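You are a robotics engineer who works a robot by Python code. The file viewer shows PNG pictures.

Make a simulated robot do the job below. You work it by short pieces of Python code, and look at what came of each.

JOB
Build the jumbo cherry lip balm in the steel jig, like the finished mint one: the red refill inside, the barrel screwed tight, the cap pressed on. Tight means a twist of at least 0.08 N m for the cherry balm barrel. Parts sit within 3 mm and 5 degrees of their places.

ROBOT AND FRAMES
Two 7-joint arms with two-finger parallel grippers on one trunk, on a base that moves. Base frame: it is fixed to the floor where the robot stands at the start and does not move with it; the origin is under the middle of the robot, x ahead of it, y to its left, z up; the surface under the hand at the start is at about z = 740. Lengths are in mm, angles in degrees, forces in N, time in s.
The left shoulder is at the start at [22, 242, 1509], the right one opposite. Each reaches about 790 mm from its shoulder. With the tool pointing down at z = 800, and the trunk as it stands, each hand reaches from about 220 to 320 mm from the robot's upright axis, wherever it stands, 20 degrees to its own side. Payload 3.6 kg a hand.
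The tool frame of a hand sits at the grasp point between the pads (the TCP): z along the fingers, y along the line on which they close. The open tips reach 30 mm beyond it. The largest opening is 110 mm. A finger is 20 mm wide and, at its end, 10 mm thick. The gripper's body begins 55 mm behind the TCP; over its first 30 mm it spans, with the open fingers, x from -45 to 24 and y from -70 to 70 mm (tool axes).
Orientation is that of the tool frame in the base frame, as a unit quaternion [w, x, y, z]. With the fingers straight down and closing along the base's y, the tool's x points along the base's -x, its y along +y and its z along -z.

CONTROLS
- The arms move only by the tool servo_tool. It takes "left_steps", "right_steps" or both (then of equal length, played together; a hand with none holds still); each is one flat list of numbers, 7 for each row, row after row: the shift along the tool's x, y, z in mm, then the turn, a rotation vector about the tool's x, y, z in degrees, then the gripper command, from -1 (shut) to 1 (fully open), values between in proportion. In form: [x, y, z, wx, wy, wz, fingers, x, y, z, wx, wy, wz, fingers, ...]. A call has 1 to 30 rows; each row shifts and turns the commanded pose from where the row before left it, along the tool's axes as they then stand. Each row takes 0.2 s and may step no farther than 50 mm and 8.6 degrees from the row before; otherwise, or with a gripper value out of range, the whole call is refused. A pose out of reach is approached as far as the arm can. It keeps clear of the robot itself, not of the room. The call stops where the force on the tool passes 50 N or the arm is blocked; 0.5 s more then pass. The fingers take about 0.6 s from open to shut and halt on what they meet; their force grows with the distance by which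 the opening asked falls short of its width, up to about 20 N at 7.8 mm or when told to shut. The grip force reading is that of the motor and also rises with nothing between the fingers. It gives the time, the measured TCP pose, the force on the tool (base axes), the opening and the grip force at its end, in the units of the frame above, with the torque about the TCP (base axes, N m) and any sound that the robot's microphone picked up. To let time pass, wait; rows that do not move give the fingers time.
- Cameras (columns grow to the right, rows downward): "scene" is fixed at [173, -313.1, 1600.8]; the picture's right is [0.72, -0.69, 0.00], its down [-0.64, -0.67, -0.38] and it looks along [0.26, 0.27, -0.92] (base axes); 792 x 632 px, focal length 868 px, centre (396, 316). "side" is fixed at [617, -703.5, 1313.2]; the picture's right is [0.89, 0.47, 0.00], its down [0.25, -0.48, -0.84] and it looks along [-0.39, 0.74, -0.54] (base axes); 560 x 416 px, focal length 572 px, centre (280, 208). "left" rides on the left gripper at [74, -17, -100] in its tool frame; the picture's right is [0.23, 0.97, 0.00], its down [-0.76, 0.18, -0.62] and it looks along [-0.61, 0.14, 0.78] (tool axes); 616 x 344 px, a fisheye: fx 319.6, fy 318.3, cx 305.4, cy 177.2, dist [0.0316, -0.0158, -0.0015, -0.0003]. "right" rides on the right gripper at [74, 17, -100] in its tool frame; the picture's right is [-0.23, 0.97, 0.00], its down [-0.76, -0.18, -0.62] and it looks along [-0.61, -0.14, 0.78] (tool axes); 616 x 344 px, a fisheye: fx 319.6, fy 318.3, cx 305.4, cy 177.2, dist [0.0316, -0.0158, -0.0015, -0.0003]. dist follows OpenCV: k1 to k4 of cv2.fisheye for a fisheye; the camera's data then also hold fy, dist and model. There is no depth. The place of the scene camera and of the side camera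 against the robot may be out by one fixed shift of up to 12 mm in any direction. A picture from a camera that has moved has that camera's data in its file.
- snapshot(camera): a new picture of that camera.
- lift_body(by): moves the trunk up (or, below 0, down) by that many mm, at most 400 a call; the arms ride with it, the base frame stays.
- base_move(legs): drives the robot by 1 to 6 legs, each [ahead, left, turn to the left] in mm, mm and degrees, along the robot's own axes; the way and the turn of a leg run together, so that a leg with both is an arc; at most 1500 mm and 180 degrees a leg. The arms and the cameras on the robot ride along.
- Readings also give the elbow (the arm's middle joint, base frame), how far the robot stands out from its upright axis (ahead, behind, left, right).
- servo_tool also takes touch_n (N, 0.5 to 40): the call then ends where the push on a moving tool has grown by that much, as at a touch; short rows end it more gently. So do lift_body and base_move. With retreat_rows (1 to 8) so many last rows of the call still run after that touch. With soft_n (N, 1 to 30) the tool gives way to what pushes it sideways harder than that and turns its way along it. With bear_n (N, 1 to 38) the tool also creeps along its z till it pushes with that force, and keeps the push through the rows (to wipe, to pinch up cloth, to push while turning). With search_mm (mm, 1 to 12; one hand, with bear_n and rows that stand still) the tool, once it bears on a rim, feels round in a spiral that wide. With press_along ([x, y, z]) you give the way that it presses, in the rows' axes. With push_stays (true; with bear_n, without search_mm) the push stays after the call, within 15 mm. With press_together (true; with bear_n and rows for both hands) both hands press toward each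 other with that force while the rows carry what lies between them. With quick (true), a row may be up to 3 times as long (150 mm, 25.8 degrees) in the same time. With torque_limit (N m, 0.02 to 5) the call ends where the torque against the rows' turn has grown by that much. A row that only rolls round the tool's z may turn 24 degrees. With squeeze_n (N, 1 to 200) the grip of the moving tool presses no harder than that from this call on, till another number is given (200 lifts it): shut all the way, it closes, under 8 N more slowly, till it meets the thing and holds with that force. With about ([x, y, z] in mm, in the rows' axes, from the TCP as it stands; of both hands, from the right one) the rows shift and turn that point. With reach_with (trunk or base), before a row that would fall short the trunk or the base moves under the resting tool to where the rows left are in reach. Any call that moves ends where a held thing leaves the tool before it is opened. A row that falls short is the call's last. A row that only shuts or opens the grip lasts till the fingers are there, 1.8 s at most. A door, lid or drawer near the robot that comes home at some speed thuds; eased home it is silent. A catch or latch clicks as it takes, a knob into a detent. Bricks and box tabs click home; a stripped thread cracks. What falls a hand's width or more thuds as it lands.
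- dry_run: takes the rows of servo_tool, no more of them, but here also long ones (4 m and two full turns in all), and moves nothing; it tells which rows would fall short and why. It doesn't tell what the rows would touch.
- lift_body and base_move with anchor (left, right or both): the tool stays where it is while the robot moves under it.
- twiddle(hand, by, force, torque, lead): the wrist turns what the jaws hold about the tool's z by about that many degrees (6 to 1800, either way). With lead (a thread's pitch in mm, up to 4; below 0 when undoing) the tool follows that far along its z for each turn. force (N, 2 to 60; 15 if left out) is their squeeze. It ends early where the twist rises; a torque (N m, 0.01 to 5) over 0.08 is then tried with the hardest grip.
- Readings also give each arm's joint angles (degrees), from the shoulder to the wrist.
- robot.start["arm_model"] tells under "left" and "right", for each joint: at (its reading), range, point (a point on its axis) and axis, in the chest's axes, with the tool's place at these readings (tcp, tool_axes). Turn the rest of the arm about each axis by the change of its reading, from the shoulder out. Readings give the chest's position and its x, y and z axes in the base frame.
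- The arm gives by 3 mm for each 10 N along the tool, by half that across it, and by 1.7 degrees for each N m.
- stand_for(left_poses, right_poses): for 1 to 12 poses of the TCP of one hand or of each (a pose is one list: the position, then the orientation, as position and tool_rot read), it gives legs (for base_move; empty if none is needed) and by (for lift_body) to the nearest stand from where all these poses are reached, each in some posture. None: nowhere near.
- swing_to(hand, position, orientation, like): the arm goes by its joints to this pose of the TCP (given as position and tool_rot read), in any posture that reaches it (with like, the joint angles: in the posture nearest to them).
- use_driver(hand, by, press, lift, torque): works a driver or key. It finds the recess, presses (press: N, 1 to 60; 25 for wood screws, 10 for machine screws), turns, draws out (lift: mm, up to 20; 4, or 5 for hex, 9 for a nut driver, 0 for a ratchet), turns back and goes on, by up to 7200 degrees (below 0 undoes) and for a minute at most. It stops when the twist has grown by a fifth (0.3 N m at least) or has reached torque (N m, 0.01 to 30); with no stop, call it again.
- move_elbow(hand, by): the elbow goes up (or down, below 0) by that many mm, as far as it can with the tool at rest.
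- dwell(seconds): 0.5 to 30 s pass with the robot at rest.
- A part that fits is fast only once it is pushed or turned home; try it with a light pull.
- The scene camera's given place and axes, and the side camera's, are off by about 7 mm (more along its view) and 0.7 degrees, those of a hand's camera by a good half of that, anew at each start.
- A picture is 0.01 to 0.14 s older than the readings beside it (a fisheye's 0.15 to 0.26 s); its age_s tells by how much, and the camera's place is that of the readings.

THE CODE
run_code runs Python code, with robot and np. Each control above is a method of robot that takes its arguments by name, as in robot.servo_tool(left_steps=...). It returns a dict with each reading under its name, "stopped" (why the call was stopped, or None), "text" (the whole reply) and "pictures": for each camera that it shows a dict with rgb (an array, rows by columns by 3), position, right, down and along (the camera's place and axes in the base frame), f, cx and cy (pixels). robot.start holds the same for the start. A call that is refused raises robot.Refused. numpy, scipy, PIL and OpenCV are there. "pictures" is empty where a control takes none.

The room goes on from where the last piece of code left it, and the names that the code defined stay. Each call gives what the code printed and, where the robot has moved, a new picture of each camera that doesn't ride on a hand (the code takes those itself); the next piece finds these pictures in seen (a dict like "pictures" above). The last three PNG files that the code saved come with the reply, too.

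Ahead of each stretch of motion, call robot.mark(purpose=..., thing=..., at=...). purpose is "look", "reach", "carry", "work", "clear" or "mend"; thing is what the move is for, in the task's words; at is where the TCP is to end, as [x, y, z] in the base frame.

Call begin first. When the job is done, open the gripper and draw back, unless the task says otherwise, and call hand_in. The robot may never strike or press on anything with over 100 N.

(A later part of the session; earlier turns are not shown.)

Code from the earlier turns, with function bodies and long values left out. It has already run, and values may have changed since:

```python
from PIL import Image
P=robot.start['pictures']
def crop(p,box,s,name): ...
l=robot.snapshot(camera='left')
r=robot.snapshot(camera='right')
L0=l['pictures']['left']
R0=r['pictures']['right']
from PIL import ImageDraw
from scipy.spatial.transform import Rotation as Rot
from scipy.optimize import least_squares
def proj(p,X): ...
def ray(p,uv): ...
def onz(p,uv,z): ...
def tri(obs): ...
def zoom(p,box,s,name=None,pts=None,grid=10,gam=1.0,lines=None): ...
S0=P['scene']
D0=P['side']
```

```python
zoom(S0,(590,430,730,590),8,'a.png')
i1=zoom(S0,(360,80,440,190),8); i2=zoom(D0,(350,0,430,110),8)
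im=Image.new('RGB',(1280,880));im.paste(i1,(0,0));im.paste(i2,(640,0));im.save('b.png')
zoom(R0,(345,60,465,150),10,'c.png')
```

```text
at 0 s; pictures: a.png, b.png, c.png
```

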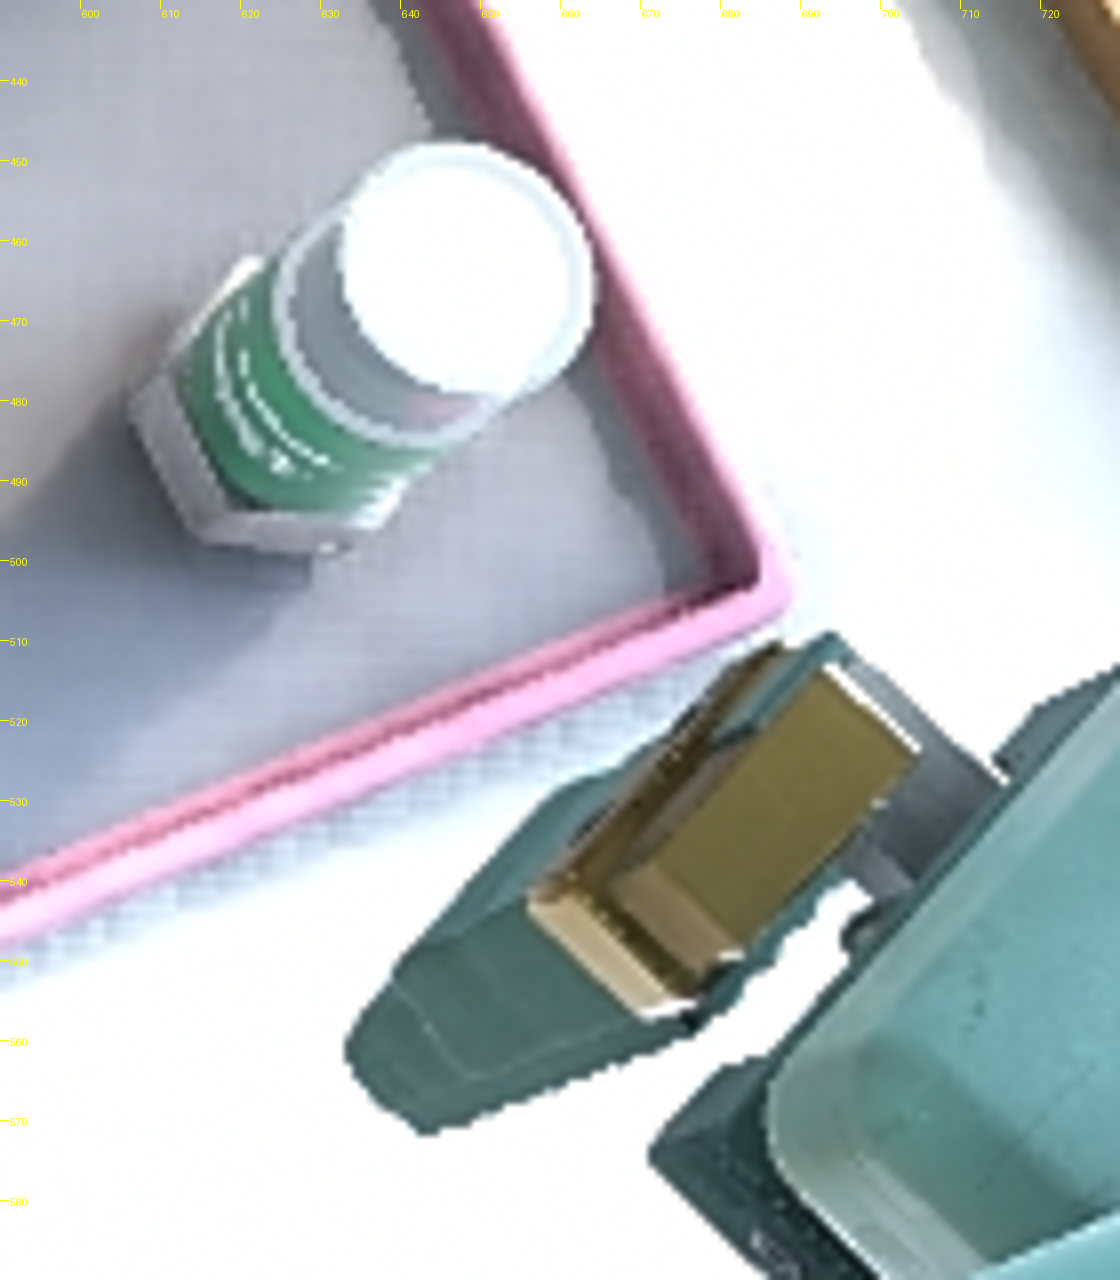

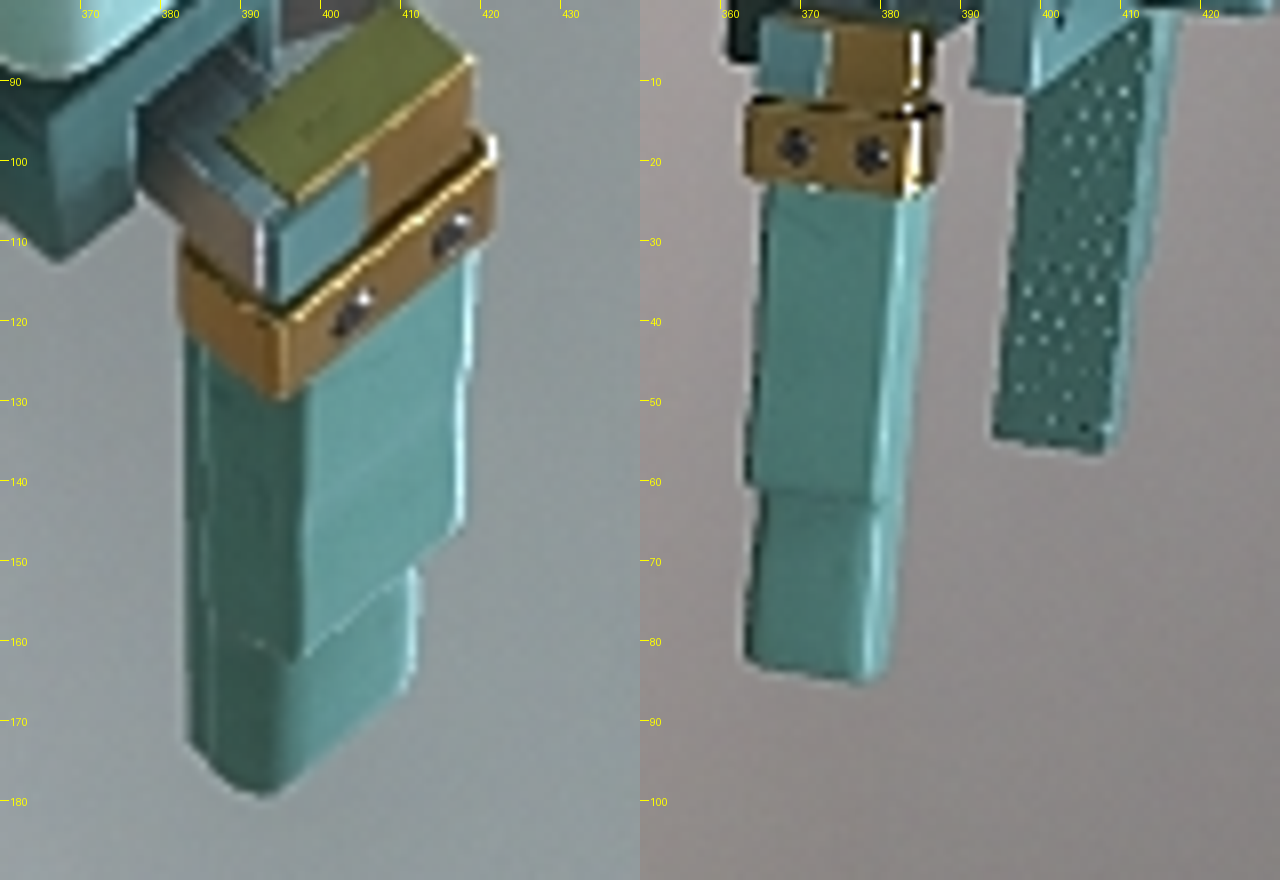

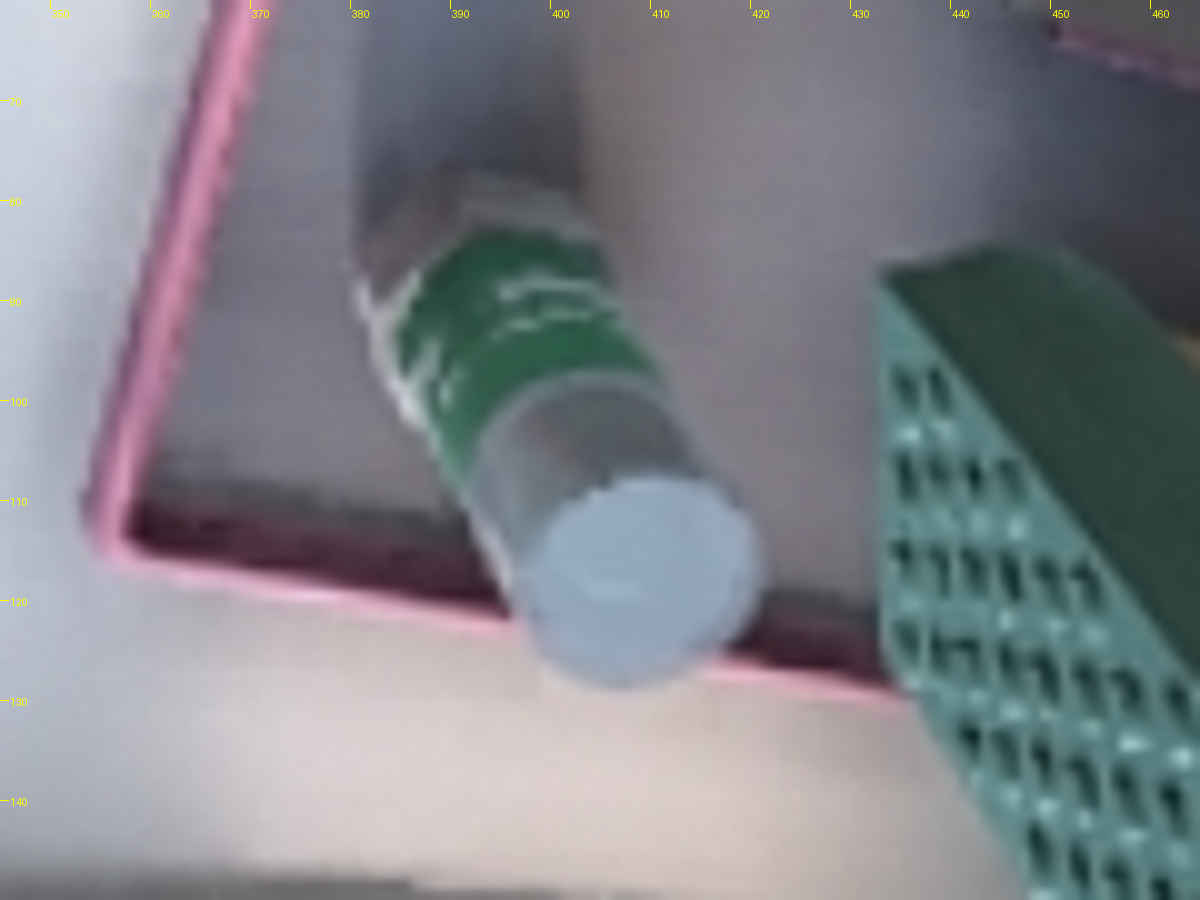

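```python
views={'S0':(S0,'scene'),'D0':(D0,'side'),'R0':(R0,'right'),'L0':(L0,'left')}
obs={
'JA':{'S0':(443.2,407.3),'D0':(310,313.6),'R0':(514,23)},
'JB':{'S0':(515,379.2),'D0':(351.8,346),'R0':(494,75),'L0':(161.7,27.5)},
'JC':{'S0':(548.4,450.3),'D0':(306.5,378),'R0':(446.2,60.2)},
'JD':{'S0':(475,480.3),'D0':(265,341.3),'R0':(464.4,3.5)},
'H0':{'S0':(488.2,412.1),'D0':(318.5,336.7),'R0':(492.3,44.5)},
'H1':{'S0':(505.8,414.7),'D0':(321.5,347.2),'R0':(482.3,53.6)},
'H2':{'S0':(513.3,431),'D0':(311,353.8),'R0':(471.6,50)},
'H3':{'S0':(503.2,445.1),'D0':(297.3,350.4),'R0':(470,37)},
'H4':{'S0':(484.8,442.4),'D0':(294.7,340.3),'R0':(479.5,28.2)},
'H5':{'S0':(477.6,426.3),'D0':(305,333.6),'R0':(490.6,31.9)},
'neck':{'S0':(516,494.8),'D0':(260.4,358.4),'R0':(441.6,20.1)},
'barrel':{'S0':(505.2,341.2),'D0':(369.7,314.2),'R0':(524,90),'L0':(171.5,43.2)},
'cap':{'S0':(450.3,356.3),'D0':(346.5,304.1),'R0':(534.2,52.2),'L0':(203.7,11)},
'red':{'S0':(576.7,334.2),'D0':(395,337),'L0':(131.5,78)},
'yel':{'S0':(599.7,379.2),'D0':(366.3,358.3),'L0':(102.2,62)},
'grn':{'S0':(554.3,290.8),'D0':(421.5,317.3)},
'mint':{'S0':(648.5,463.3),'D0':(308.3,394.3),'R0':(409,118.3),'L0':(49.5,38.7)},
'tablec':{'S0':(250.5,134),'D0':(438,203),'L0':(442,82)},
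'rk1':{'S0':(579.8,420.3),'D0':(342,394.5),'L0':(118.5,35)},
'rk2':{'S0':(608.3,408.5),'D0':(362.5,411.7)},
}
for k,o in obs.items(): print(k,*tri([(views[v][0],uv) for v,uv in o.items()]))
def tool(r,h='right'):
    q=r[h+'_tool_rot'];return np.array(r[h+'_position'],float),Rot.from_quat([q[1],q[2],q[3],q[0]]).as_matrix()
def fingerlines(p,r,h):
    t,Rm=tool(r,h);w=r[h+'_grip_width']/2;out=[]
    for s in(-1,1):
        for pts in ([[-10,s*w,-30],[-10,s*w,0],[-10,s*w,30],[10,s*w,30],[10,s*w,0],[10,s*w,-30]],[[-10,s*w,30],[-10,s*(w+10),30],[10,s*(w+10),30],[10,s*w,30]]):
            out.append(proj(p,t+np.array(pts)@Rm.T))
    return out
st=robot.start
ims=[zoom(S0,(360,110,440,190),6,lines=fingerlines(S0,st,'left')),zoom(D0,(350,20,430,100),6,lines=fingerlines(D0,st,'left')),zoom(S0,(610,510,690,590),6,lines=fingerlines(S0,st,'right')),zoom(D0,(30,250,110,330),6,lines=fingerlines(D0,st,'right')),zoom(D0,(140,170,220,250),6,lines=fingerlines(D0,st,'right'))]
def tile(ims,n,name):
    w=max(i.width for i in ims);h=max(i.height for i in ims)
    im=Image.new('RGB',(w*n,h*((len(ims)+n-1)//n)))
    for k,i in enumerate(ims): im.paste(i,(w*(k%n),h*(k//n)))
    im.save(name)
tile(ims,3,'a.png')
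tile([zoom(R0,(150,120,230,200),8,lines=fingerlines(R0,st,'right'),gam=.7),zoom(R0,(410,70,490,150),8,lines=fingerlines(R0,st,'right'),gam=.7),zoom(L0,(130,70,210,150),8,lines=fingerlines(L0,st,'left'),gam=.6),zoom(L0,(380,120,460,200),8,lines=fingerlines(L0,st,'left'),gam=.6)],2,'b.png')
```

```text
JA [ 379.4  -162.85  762.63] [5.1, 5.6, 9.7]
JB [ 454.52 -193.56  763.92] [5.1, 5.1, 9.1, 3.9]
JC [ 423.97 -265.38  758.79] [5.0, 3.9, 8.3]
JD [ 349.48 -236.06  759.85] [4.8, 4.4, 8.6]
H0 [ 408.28 -197.32  761.99] [5.2, 5.0, 9.3]
H1 [ 419.67 -211.82  760.98] [4.8, 4.6, 8.6]
H2 [ 412.72 -228.49  761.07] [4.7, 4.5, 8.6]
H3 [ 394.6  -231.12  761.11] [4.9, 4.8, 9.0]
H4 [ 383.56 -216.7   761.17] [4.9, 5.0, 9.2]
H5 [ 390.08 -200.2   761.9 ] [5.1, 5.1, 9.4]
neck [ 365.05 -274.06  772.07] [4.5, 4.3, 8.4]
barrel [ 464.53 -164.24  800.06] [5.7, 5.4, 9.4, 3.6]
cap [ 421.67 -132.55  773.73] [5.3, 5.6, 9.7, 4.2]
red [ 512.96 -214.4   819.31] [3.8, 0.3, 3.9]
yel [ 494.52 -260.42  818.91] [3.7, 0.3, 3.9]
grn [ 529.63 -168.29  818.55] [1.9, 1.9]
mint [ 460.78 -341.01  832.39] [4.9, 3.9, 7.2, 3.7]
tablec [457.17 230.91 737.95] [1.6, 2.4, 1.9]
rk1 [ 473.64 -270.36  755.16] [4.2, 0.9, 4.9]
rk2 [ 501.46 -281.83  753.45] [1.9, 1.9]
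at 0 s; pictures: a.png, b.png
```

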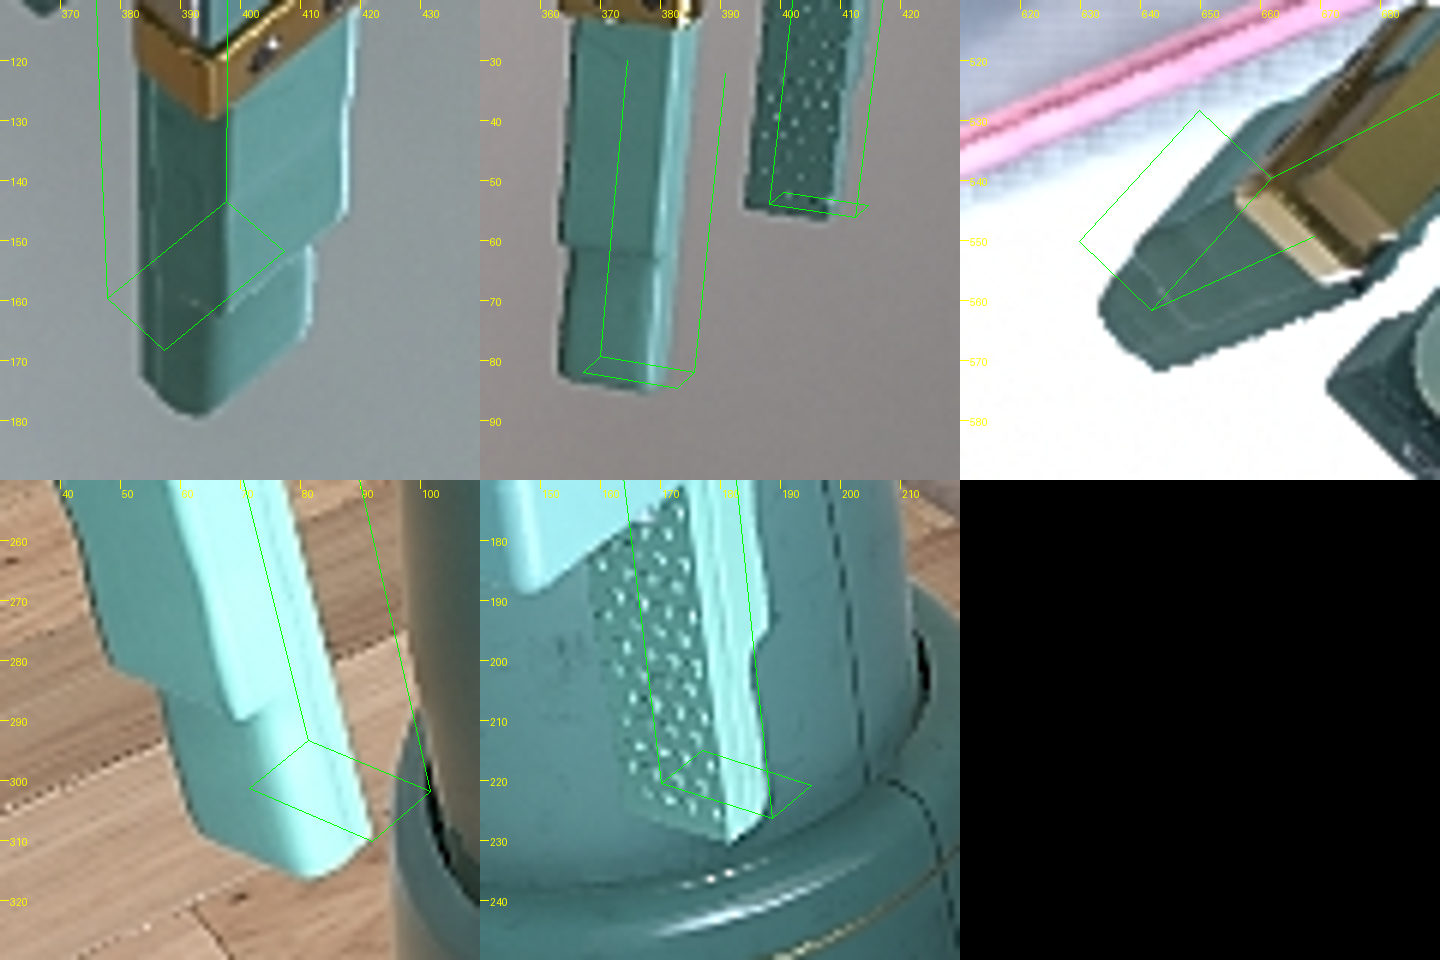

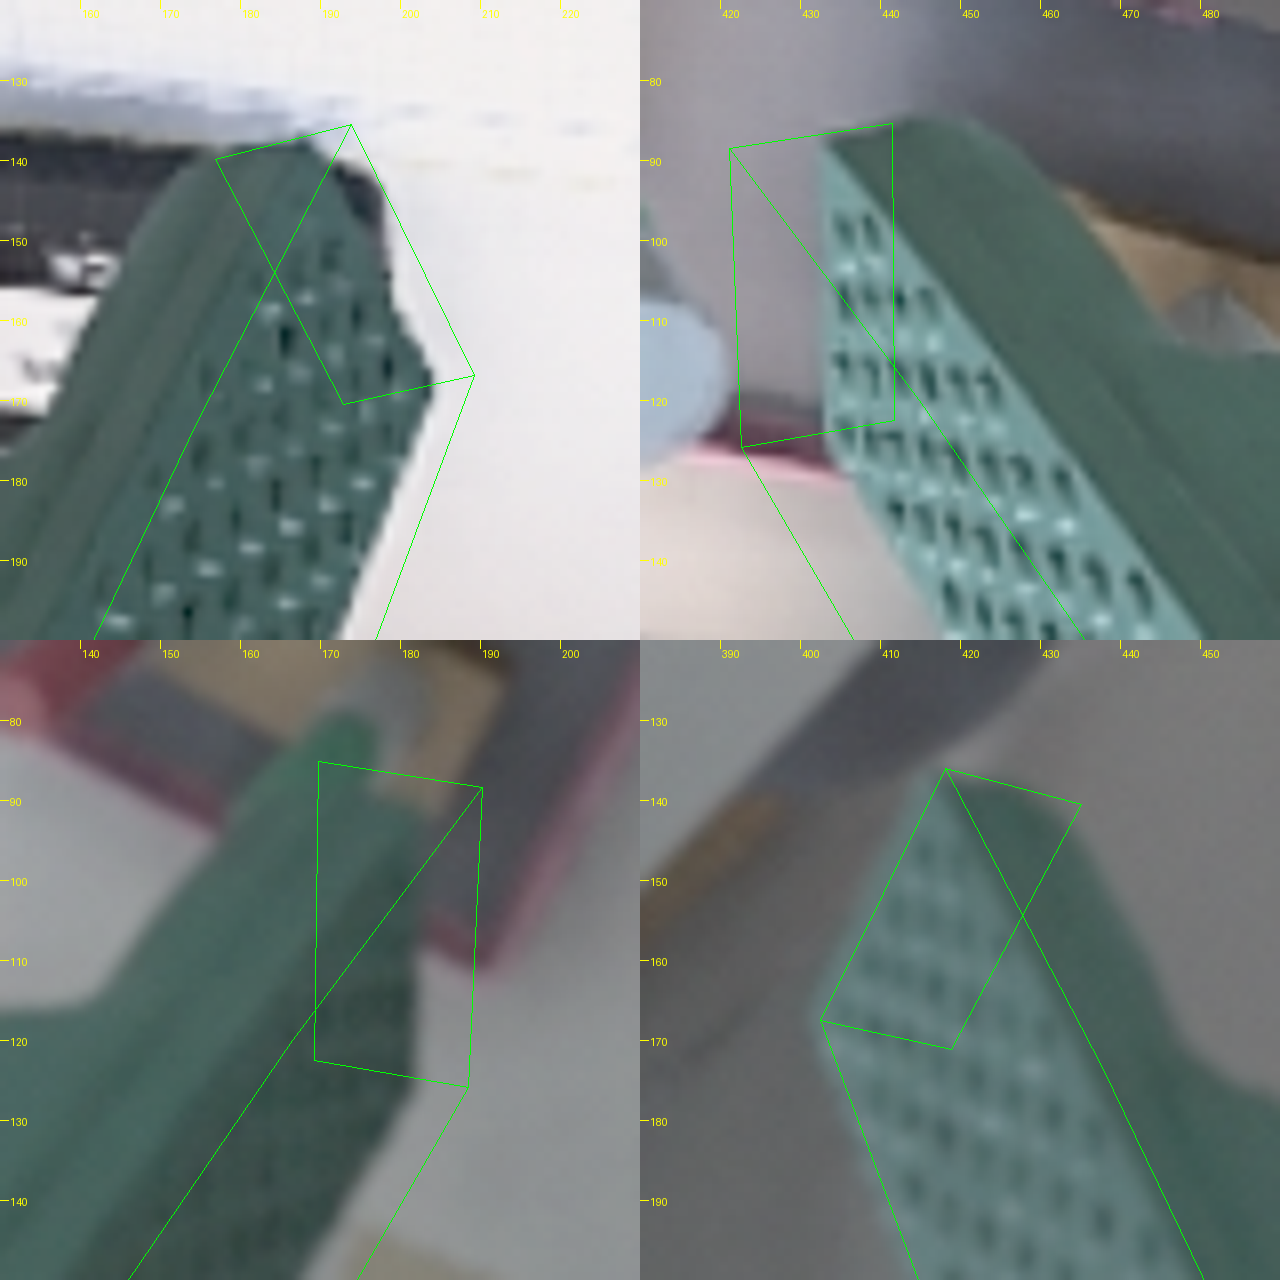

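```python
# views: name -> (picture, camera, reading)
views={'S0':(S0,'scene',st),'D0':(D0,'side',st),'R0':(R0,'right',st),'L0':(L0,'left',st)}
fobs=[('R0','right',1,-1,(188.3,137.5)),('R0','right',-1,-1,(204.3,168)),('R0','right',1,1,(432.7,87.3)),('R0','right',-1,1,(433.3,126)),
('L0','left',1,-1,(182.3,91)),('L0','left',-1,-1,(182,127)),('L0','left',1,1,(417,137)),('L0','left',-1,1,(401.3,168)),
('D0','left',1,1,(394,54.5)),('D0','left',-1,1,(408,56.7)),('D0','right',1,1,(164,224.5)),('D0','right',-1,1,(181.5,230.5)),('D0','right',-1,-1,(92.2,309)),
('S0','left',1,-1,(383.5,173)),('S0','right',1,1,(643,572))]
cams=['scene','side','right','left']
def corr(p,c):
    M=np.c_[p['right'],p['down'],p['along']]
    M2=M@Rot.from_rotvec(np.radians(c[3:6])).as_matrix()
    q=dict(p);q['position']=np.array(p['position'])+M@c[:3];q['right'],q['down'],q['along']=M2.T
    if len(c)>6:
        q['f']=p['f']*(1+c[6]/100)
        if 'fy' in p:q['fy']=p['fy']*(1+c[6]/100)
    return q
extra=[]
def BA(verbose=True,fs=0.3):
    global CAL,PT,FP
    names=list(obs)
    X0=np.array([tri([(views[v][0],uv) for v,uv in obs[k].items()])[0] for k in names])
    def unpack(x): return {c:x[7*i:7*i+7] for i,c in enumerate(cams)},x[28:31],dict(zip(names,x[31:].reshape(-1,3)))
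    def res(x,lab=None):
        C,F,X=unpack(x);V={v:corr(p,C[c]) for v,(p,c,_) in views.items()};r=[]
        for k in names:
            for v,uv in obs[k].items():
                e=(proj(V[v],X[k])[0]-uv);r+=list(e/(1.0 if k=='tablec' or views[v][1]=='left' else .5))
                if lab is not None: lab.append((k,v,e))
        for v,h,sx,sy,uv in fobs:
            rd=views[v][2];t,Rm=tool(rd,h)
            e=proj(V[v],t+Rm@[sx*(10+F[0]),sy*(rd[h+'_grip_width']/2+F[1]),30+F[2]])[0]-uv;r+=list(e/.8)
            if lab is not None: lab.append((f'f{h}{sx}{sy}',v,e))
        for c in cams: r+=list(C[c]/(np.array([7,7,9,.6,.6,.6,fs]) if c in('scene','side') else np.array([2.5,2.5,4,.35,.35,.35,fs])))
        r+=list(F/np.array([.7,1.5,.7]))
        zs=np.array([X[k][2] for k in names if k[0] in 'JH']);r+=list((zs-zs.mean())/.2)
        zs=np.array([X[k][2] for k in('red','yel','grn')]);r+=list((zs-zs.mean())/.3)
        for f in extra: r+=list(np.atleast_1d(f(X,V)))
        return np.array(r)
    s=least_squares(res,np.r_[np.zeros(31),X0.ravel()],loss='soft_l1',f_scale=2)
    CAL,FP,PT=unpack(s.x);lab=[];res(s.x,lab)
    sd=np.sqrt(np.diag(np.linalg.inv(s.jac.T@s.jac)));_,_,SD=unpack(sd)
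    if verbose:
        print('cost',s.cost,FP)
        for c in cams:print(c,CAL[c])
        for k in names:print(k,PT[k],SD[k])
        print([(a,b,e.round(1).tolist()) for a,b,e in lab if np.abs(e).max()>1.0])
BA()
def cv(v): return corr(views[v][0],CAL[views[v][1]])
def hexinfo():
    H=np.array([PT['H%d'%i] for i in range(6)]);c=H.mean(0);d=H-c
    print('hex c',c,'R',np.hypot(d[:,0],d[:,1]),'ang',np.degrees(np.arctan2(d[:,1],d[:,0]))%60)
    J=np.array([PT['J'+k] for k in 'ABCD']);c=J.mean(0);d=J-c
    print('jig c',c,np.hypot(d[:,0],d[:,1])*2**.5,(np.degrees(np.arctan2(d[:,1],d[:,0]))-45)%90)
hexinfo()
```

```text
cost 17.876187281860457 [-0.33  0.88 -0.24]
scene [ -4.26 -10.56  -4.47  -0.19   0.12  -0.15  -0.02]
side [ 6.12 -2.25  3.78  0.11 -0.06  0.5   0.13]
right [-0.08 -1.98  8.17 -0.26 -0.31 -0.18  0.22]
left [ 1.66 -0.81  1.27 -0.1   0.08  0.51 -0.08]
JA [ 382.79 -161.01  761.07] [1.1  1.08 1.63]
JB [ 456.75 -191.01  761.08] [1.17 1.04 1.62]
JC [ 426.67 -264.74  761.06] [1.12 0.91 1.62]
JD [ 352.73 -235.13  761.08] [1.06 0.91 1.62]
H0 [ 411.62 -195.87  761.1 ] [1.12 1.02 1.62]
H1 [ 422.74 -210.55  761.06] [1.13 1.   1.62]
H2 [ 415.8 -227.2  761.1] [1.12 0.96 1.62]
H3 [ 397.83 -229.88  761.11] [1.1  0.95 1.62]
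H4 [ 386.81 -215.42  761.09] [1.09 0.96 1.62]
H5 [ 393.42 -198.75  761.1 ] [1.1  1.   1.62]
neck [ 368.17 -273.21  774.23] [1.03 0.87 1.74]
barrel [ 467.2  -161.39  796.35] [1.06 1.   1.61]
cap [ 424.09 -129.33  769.64] [1.12 1.11 1.76]
red [ 514.11 -208.91  820.17] [1.02 0.93 1.43]
yel [ 495.55 -254.83  820.12] [1.   0.87 1.42]
grn [ 532.65 -162.58  820.15] [1.07 1.04 1.44]
mint [ 462.39 -338.71  831.77] [0.92 0.71 1.4 ]
tablec [459.82 237.7  737.51] [1.84 3.49 3.82]
rk1 [ 473.74 -265.37  757.31] [1.19 1.02 1.82]
rk2 [ 503.83 -277.32  757.59] [1.23 1.06 1.88]
[('tablec', 'L0', [0.3, 2.1])]
hex c [ 404.7  -212.95  761.09] R [18.42 18.19 18.06 18.28 18.06 18.13] ang [7.94 7.56 7.9  7.9  7.85 8.48]
jig c [ 404.74 -212.97  761.07] [79.77 79.85 79.51 79.94] [67.89 67.89 67.96 68.08]
at 0 s; pictures: none, as the robot has not moved
```

```python
def hexpts(c,R,a,z): return np.array([[c[0]+R*np.cos(np.radians(a+60*i)),c[1]+R*np.sin(np.radians(a+60*i)),z] for i in range(7)])
def circ(c,R,z): t=np.linspace(0,2*np.pi,49);return np.c_[c[0]+R*np.cos(t),c[1]+R*np.sin(t),z+0*t]
bo=[('S0',1,(512,478.7)),('S0',1,(529,486.2)),('S0',1,(532,505.2)),('S0',1,(516.5,517)),('S0',1,(497,490.5)),('D0',1,(259,375)),('D0',0,(259.3,386.3)),('D0',0,(273,382)),('D0',1,(273.6,359)),('D0',1,(247,367.5)),('D0',0,(248,379)),('R0',1,(438,32.3)),('R0',1,(426,25)),('R0',1,(427,12))]
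def fithex(bo,x0):
    def res(x):
        r=[]
        for v,t,uv in bo:
            e=proj(cv(v),hexpts(x[:2],x[2],x[3],x[4+t])[:6])-uv;r+=list(e[np.argmin(np.hypot(*e.T))])
        return np.array(r)
    s=min((least_squares(res,[*x0[:3],a,*x0[4:]]) for a in range(0,60,10)),key=lambda s:s.cost);print(s.x,s.fun);return s.x
hb=fithex(bo,[368,-273,17,0,745,762])
D=cv('D0');S=cv('S0')
def zat(p,xy,uv):
    s=least_squares(lambda z:proj(p,[xy[0],xy[1],z[0]])[0]-uv,[760]);return s.x[0],s.fun
print('pocket floor',zat(D,PT['H5'],(305,339)))
print('jig bottom',zat(D,PT['JB'],(351.3,355)))
print('rack bottom',zat(D,PT['rk1'],(342,402)))
def cyl(p,c,specs): return [proj(p,circ(c,R,z)) for R,z in specs]
def overlay(p):
    return (cyl(p,PT['neck'],[(11.5,774.2),(9.5,774.2),(11.5,hb[5])])+[proj(p,hexpts(hb[:2],hb[2],hb[3],z)) for z in hb[4:]]
     +cyl(p,PT['barrel'],[(8,796.3),(12,796.3),(15,787),(15,745)])+cyl(p,PT['cap'],[(15,769.6),(15,745)])
     +cyl(p,PT['red'],[(5.5,820.2),(7.5,815),(9,775),(9,757.4)])+cyl(p,PT['mint'],[(15,831.8),(15,806),(15,763)]))
zoom(D,(235,285,435,416),7,'a.png',lines=overlay(D))
zoom(S,(425,320,675,525),6,'b.png',lines=overlay(S))
zoom(cv('R0'),(370,0,560,135),7,'c.png',lines=overlay(cv('R0')))
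```

```text
[ 367.69 -273.41   18.1    52.11  744.26  764.95] [-0.29  0.05  0.07  0.13  0.08 -0.21  0.98 -0.88  0.18 -0.87 -0.34 -0.09 -0.16  0.02 -0.48 -0.62  0.19 -0.23 -0.05  0.77 -0.4   0.64 -0.2  -0.14  0.35 -0.11
 -0.06 -1.38]
pocket floor (np.float64(751.177826293392), array([-0.16, -0.  ]))
jig bottom (np.float64(744.4821886304592), array([-0.23, -0.02]))
rack bottom (np.float64(744.0854468100249), array([-0.6 , -0.05]))
at 0 s; pictures: a.png, b.png, c.png
```

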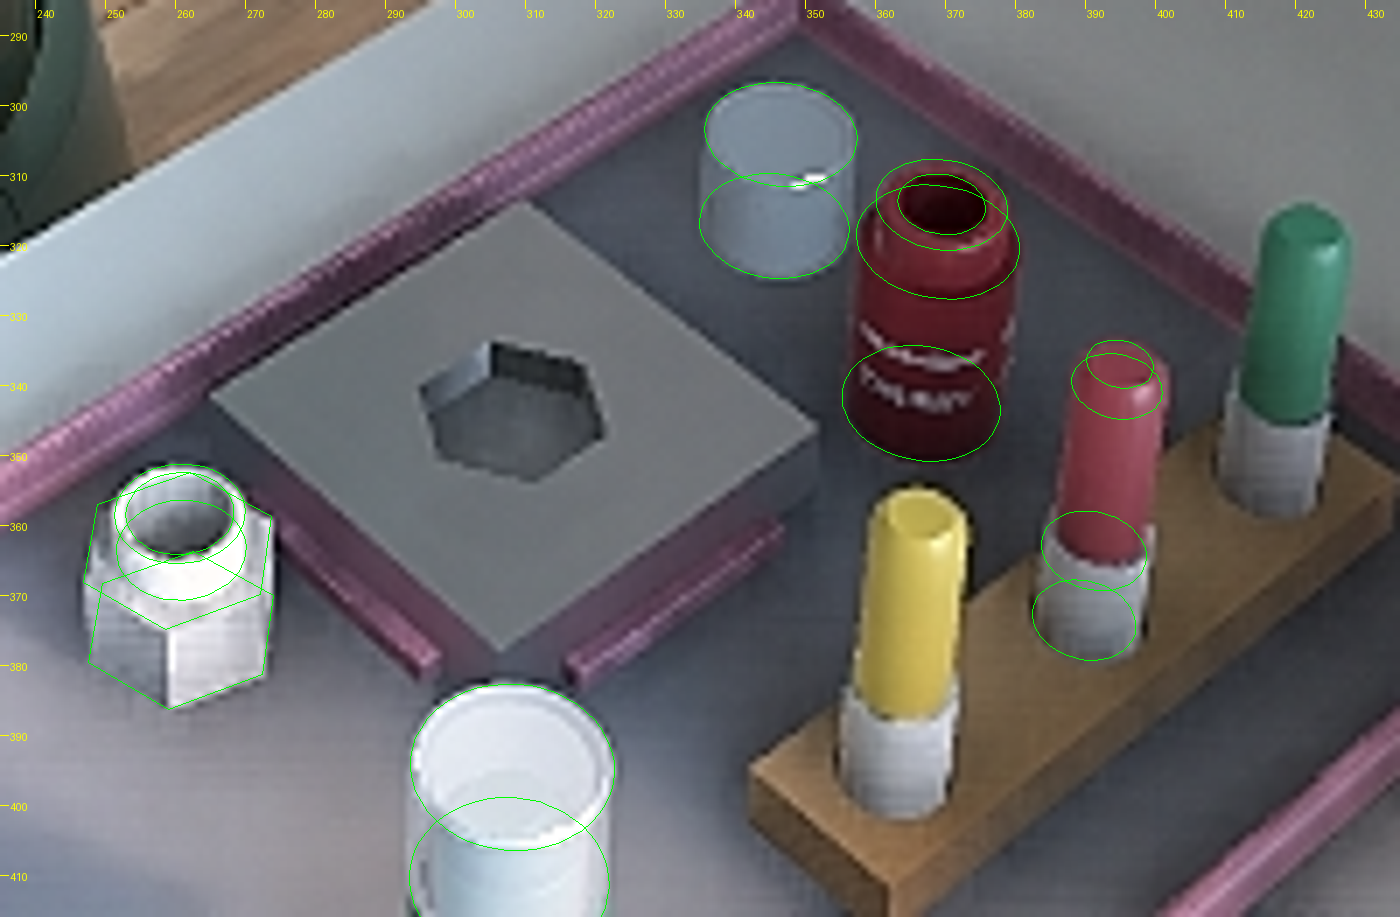

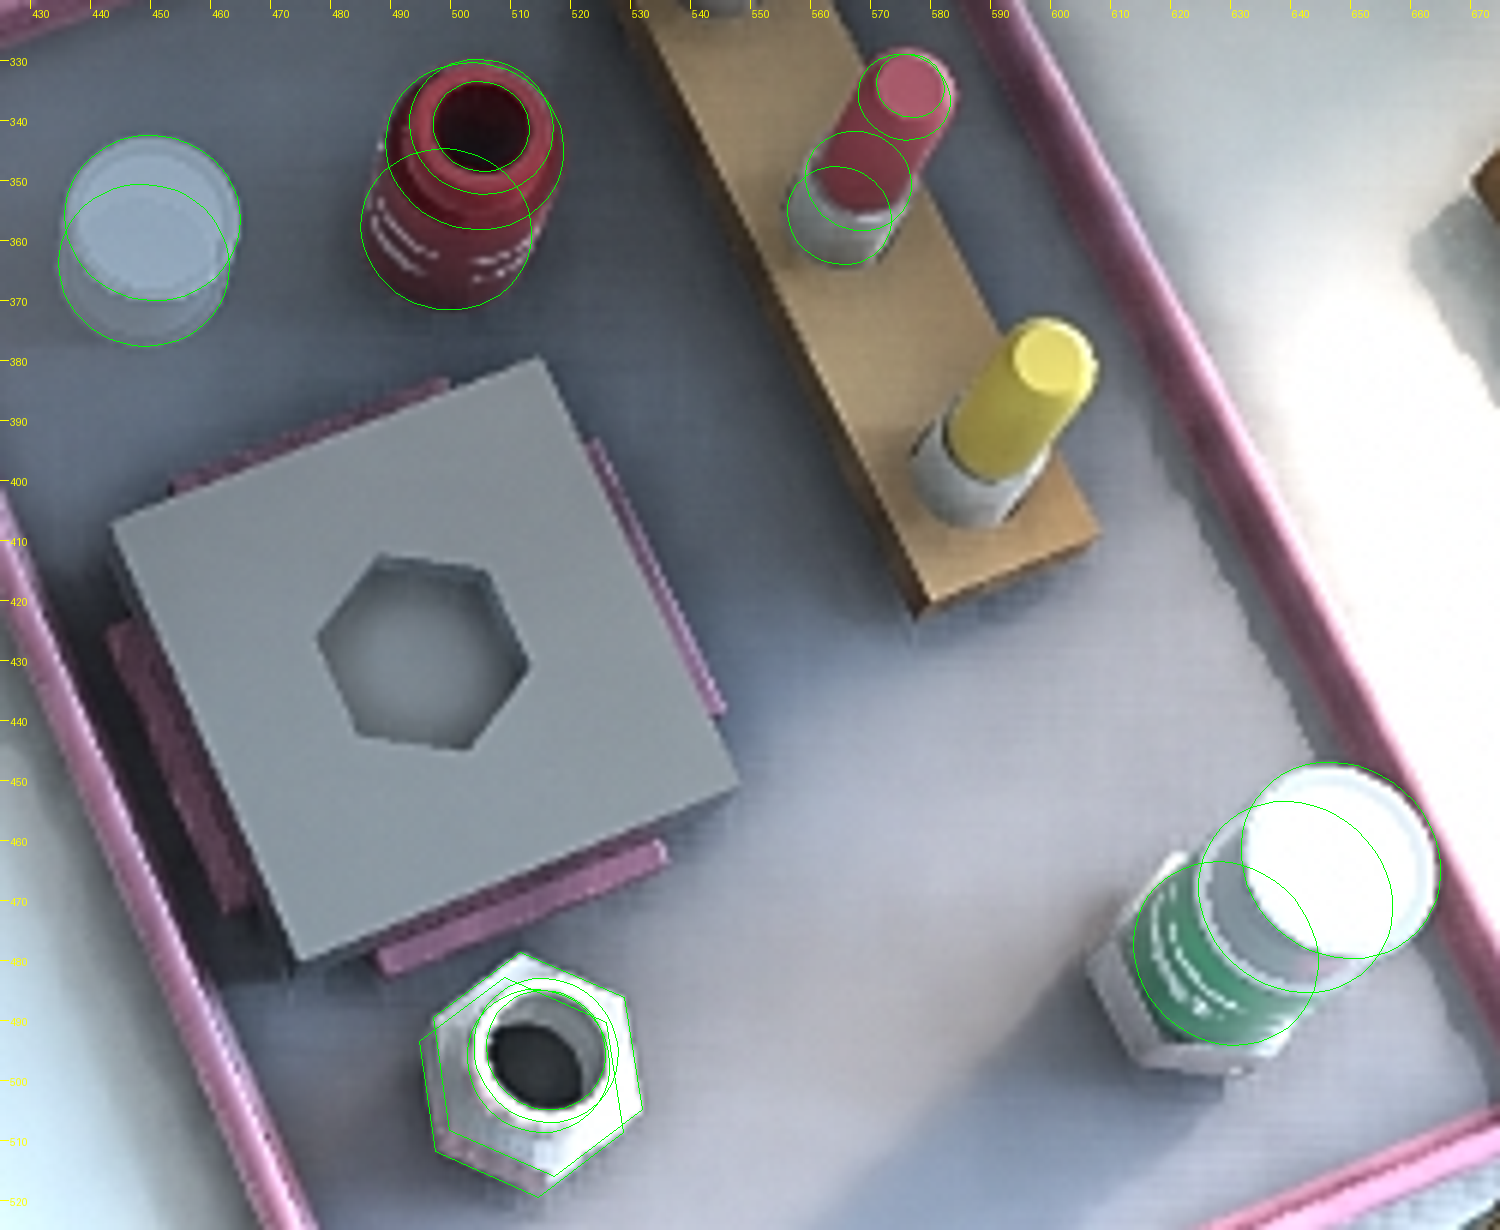

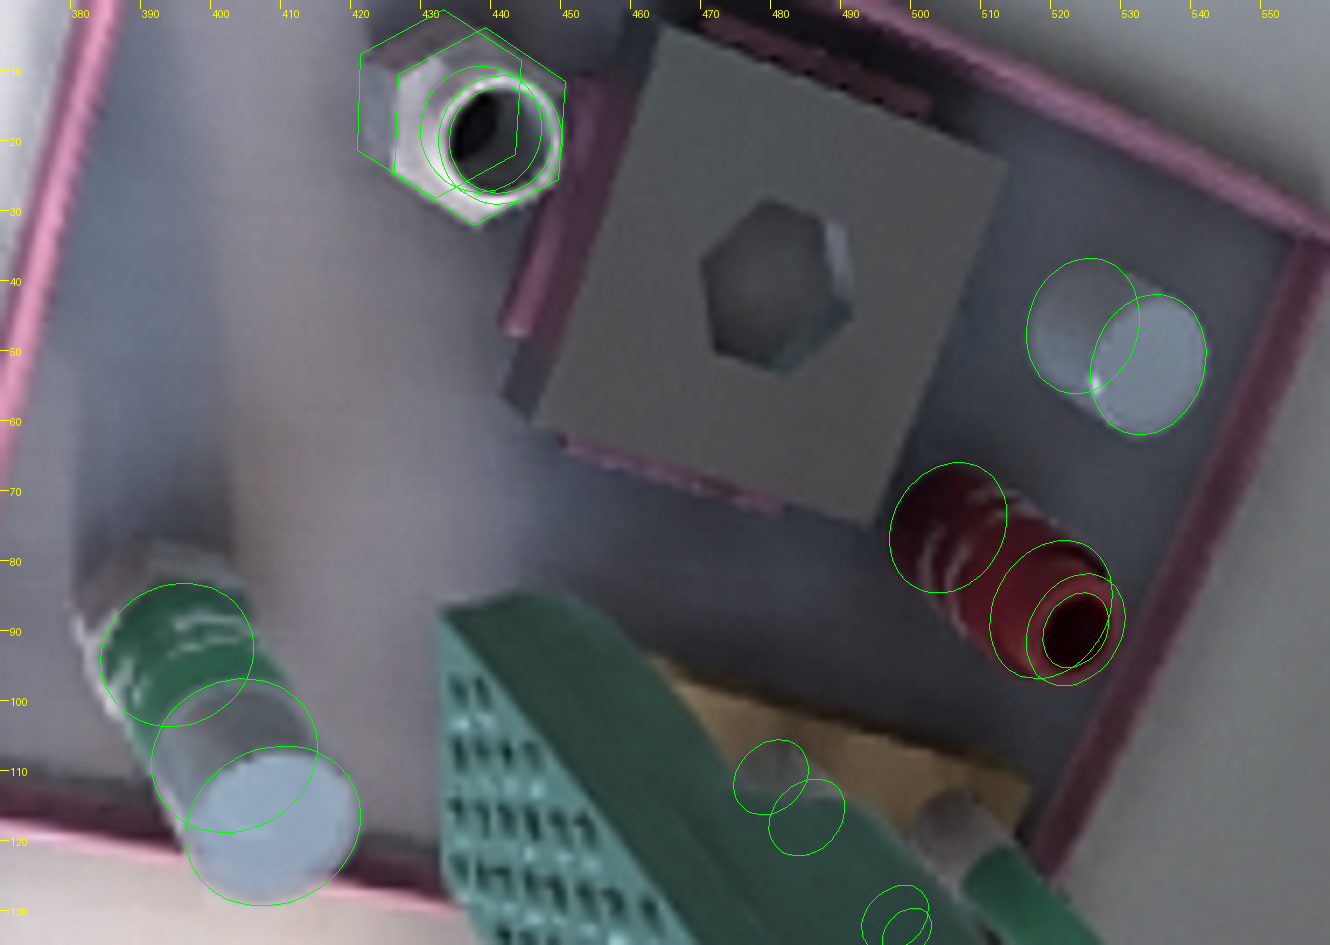

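```python
R_dn=np.diag([-1.,1,-1])
def Rpsi(psi): return Rot.from_euler('z',psi,degrees=True).as_matrix()@R_dn
def quat(Rm): q=Rot.from_matrix(Rm).as_quat();return [float(q[3]),float(q[0]),float(q[1]),float(q[2])]
def pose(p,psi): return [float(a) for a in p]+quat(Rpsi(psi))
poses=[pose([368,-273,786],52),pose([404.7,-213,792],68),pose([514,-209,815],68),pose([514,-209,880],68),pose([467,-161,800],68),pose([404.7,-213,900],68),pose([404.7,-213,825],180),pose([404.7,-213,825],-40),pose([424,-129,782],0)]
r=robot.stand_for(right_poses=poses);print(r['text'])
for ps in poses: print(ps[:3],robot.stand_for(right_poses=[ps])['text'])
# bore depth of the base
ims=[zoom(S,(495,475,535,520),14,lines=cyl(S,PT['neck'],[(9.5,z)])) for z in (748,752,756)]+[zoom(cv('R0'),(420,0,460,45),14,lines=cyl(cv('R0'),PT['neck'],[(9.5,z)]),gam=.6) for z in (748,752,756)]
tile(ims,3,'a.png')
print(tri([(S,(394,333)),(D,(349,283.5))]),tri([(S,(499,584)),(D,(197,378))]),tri([(S,(566,270)),(D,(465,361))]))
```

```text
legs: []
by: -300.0
[368.0, -273.0, 786.0] legs: []
by: -200.0
[404.7, -213.0, 792.0] legs: []
by: -300.0
[514.0, -209.0, 815.0] legs: []
by: -400.0
[514.0, -209.0, 880.0] legs: []
by: -300.0
[467.0, -161.0, 800.0] legs: []
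by: -300.0
[404.7, -213.0, 900.0] legs: []
by: -200.0
[404.7, -213.0, 825.0] legs: []
by: -200.0
[404.7, -213.0, 825.0] legs: []
by: -200.0
[424.0, -129.0, 782.0] legs: []
by: -300.0
(array([404.26, -66.3 , 751.61]), [0.6, 0.6]) (array([ 301.16, -318.44,  749.43]), [0.6, 0.6]) (array([ 591.3 , -142.33,  752.65]), [0.5, 0.5])
at 0 s; pictures: scene, side, a.png
```

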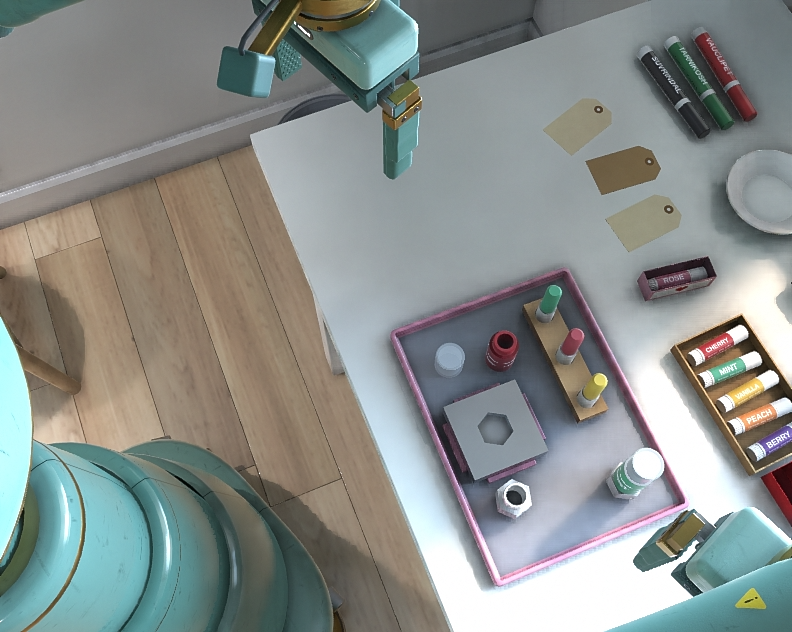

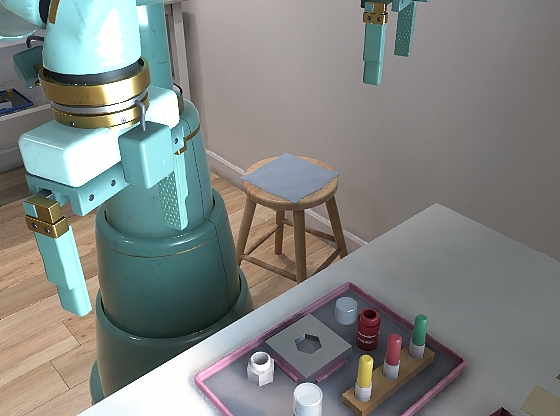

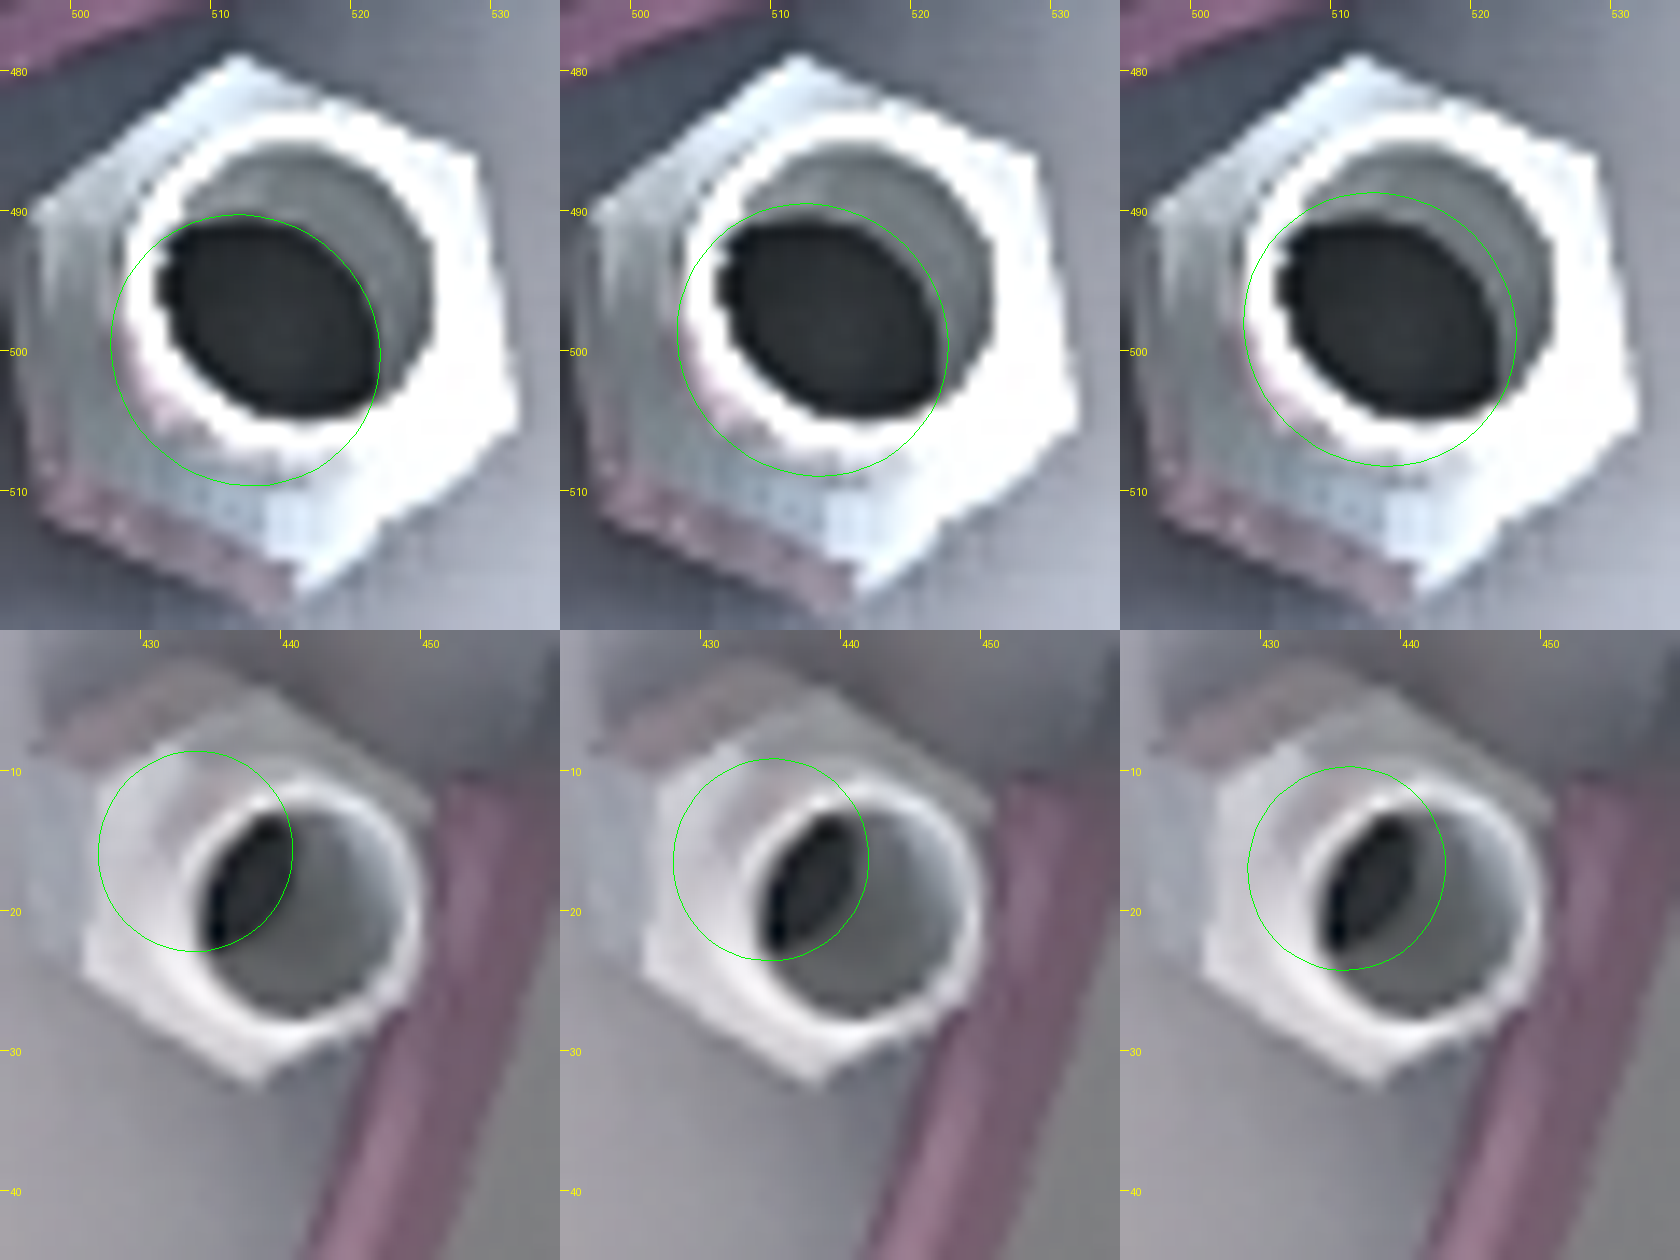

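```python
last=st
def G(w): return float(np.clip(w/55-1,-1,1))
def psi_of(Rm): return np.degrees(np.arctan2(-Rm[0,1],Rm[1,1]))
def show(r,h='right'):
    global last
    last=r;t,Rm=tool(r,h)
    print('t',r['clock'],'stop',r['stopped'],'| p',t,'psi %.1f'%psi_of(Rm),'tilt',np.degrees(Rm[:2,2]),'F',r[h+'_force'],'T',r[h+'_ft_torque'],'w',r[h+'_grip_width'],'gf',r[h+'_grasp_force'],'q',r[h+'_joint angles'])
    ex=[l for l in r['text'].split('\n') if not l.startswith(('left_','right_','clock','trunk','robot x','stands','chest'))]
    if ex: print('   ',ex)
    return r
def rows_from(seq,h='right',start=None):
    t,Rm=start if start is not None else tool(last,h);out=[]
    for p,R2,g in seq:
        out+=list(Rm.T@(np.array(p)-t))+list(np.degrees(Rot.from_matrix(Rm.T@R2).as_rotvec()))+[g];t=np.array(p,float);Rm=R2
    return [float(a) for a in out]
def path(wps,psi1,g,n=None,h='right',v=35,rnd=25,turn=(0,1),psi0=None,Rend=None):
    t,Rm=tool(last,h);W=[t]+[np.array(w,float) for w in wps];pts=[W[0]]
    for i in range(1,len(W)-1):
        a=W[i-1]-W[i];b=W[i+1]-W[i];la=np.linalg.norm(a);lb=np.linalg.norm(b)
        A=W[i]+a/la*min(rnd,la/2);B=W[i]+b/lb*min(rnd,lb/2)
        pts+=[(1-s)**2*A+2*s*(1-s)*W[i]+s*s*B for s in np.linspace(0,1,12)]
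    pts=np.array(pts+[W[-1]]);L=np.r_[0,np.cumsum(np.linalg.norm(np.diff(pts,axis=0),axis=1))]
    p0=psi_of(Rm)
    if psi0 is not None: p0+=360*round((psi0-p0)/360)
    E0=Rot.from_matrix(Rm@Rpsi(p0).T).as_rotvec()
    E1=np.zeros(3) if Rend is None else Rot.from_matrix(Rend@Rpsi(psi1).T).as_rotvec()
    if n is None: n=int(max(2,np.ceil(L[-1]/v)+1,np.ceil(abs(psi1-p0)/8.2/(turn[1]-turn[0]))+1))
    w=np.ones(n);w[0]=w[-1]=.5;s=np.cumsum(w)/w.sum();seq=[]
    for k,a in enumerate(s):
        p=np.array([np.interp(a*L[-1],L,pts[:,j]) for j in range(3)]);b=np.clip((a-turn[0])/(turn[1]-turn[0]),0,1)
        seq.append((p,Rot.from_rotvec(E0*(1-b)+E1*b).as_matrix()@Rpsi(p0+(psi1-p0)*b),g(a) if callable(g) else g))
    return rows_from(seq,h)
print('wall foot',onz(S,(0,228),0),onz(S,(245,150),0))
rr=path([[367.9,-273.3,1055]],52.1,G(48),n=8);ll=path([[385,130,1094]],0,1,n=8,h='left')
print(robot.dry_run(right_steps=rr,left_steps=ll)['text'])
```

```text
wall foot [174.18 880.64   0.  ] [666.31 674.18  -0.  ]
every row is in reach
at 0 s; pictures: scene, side
```

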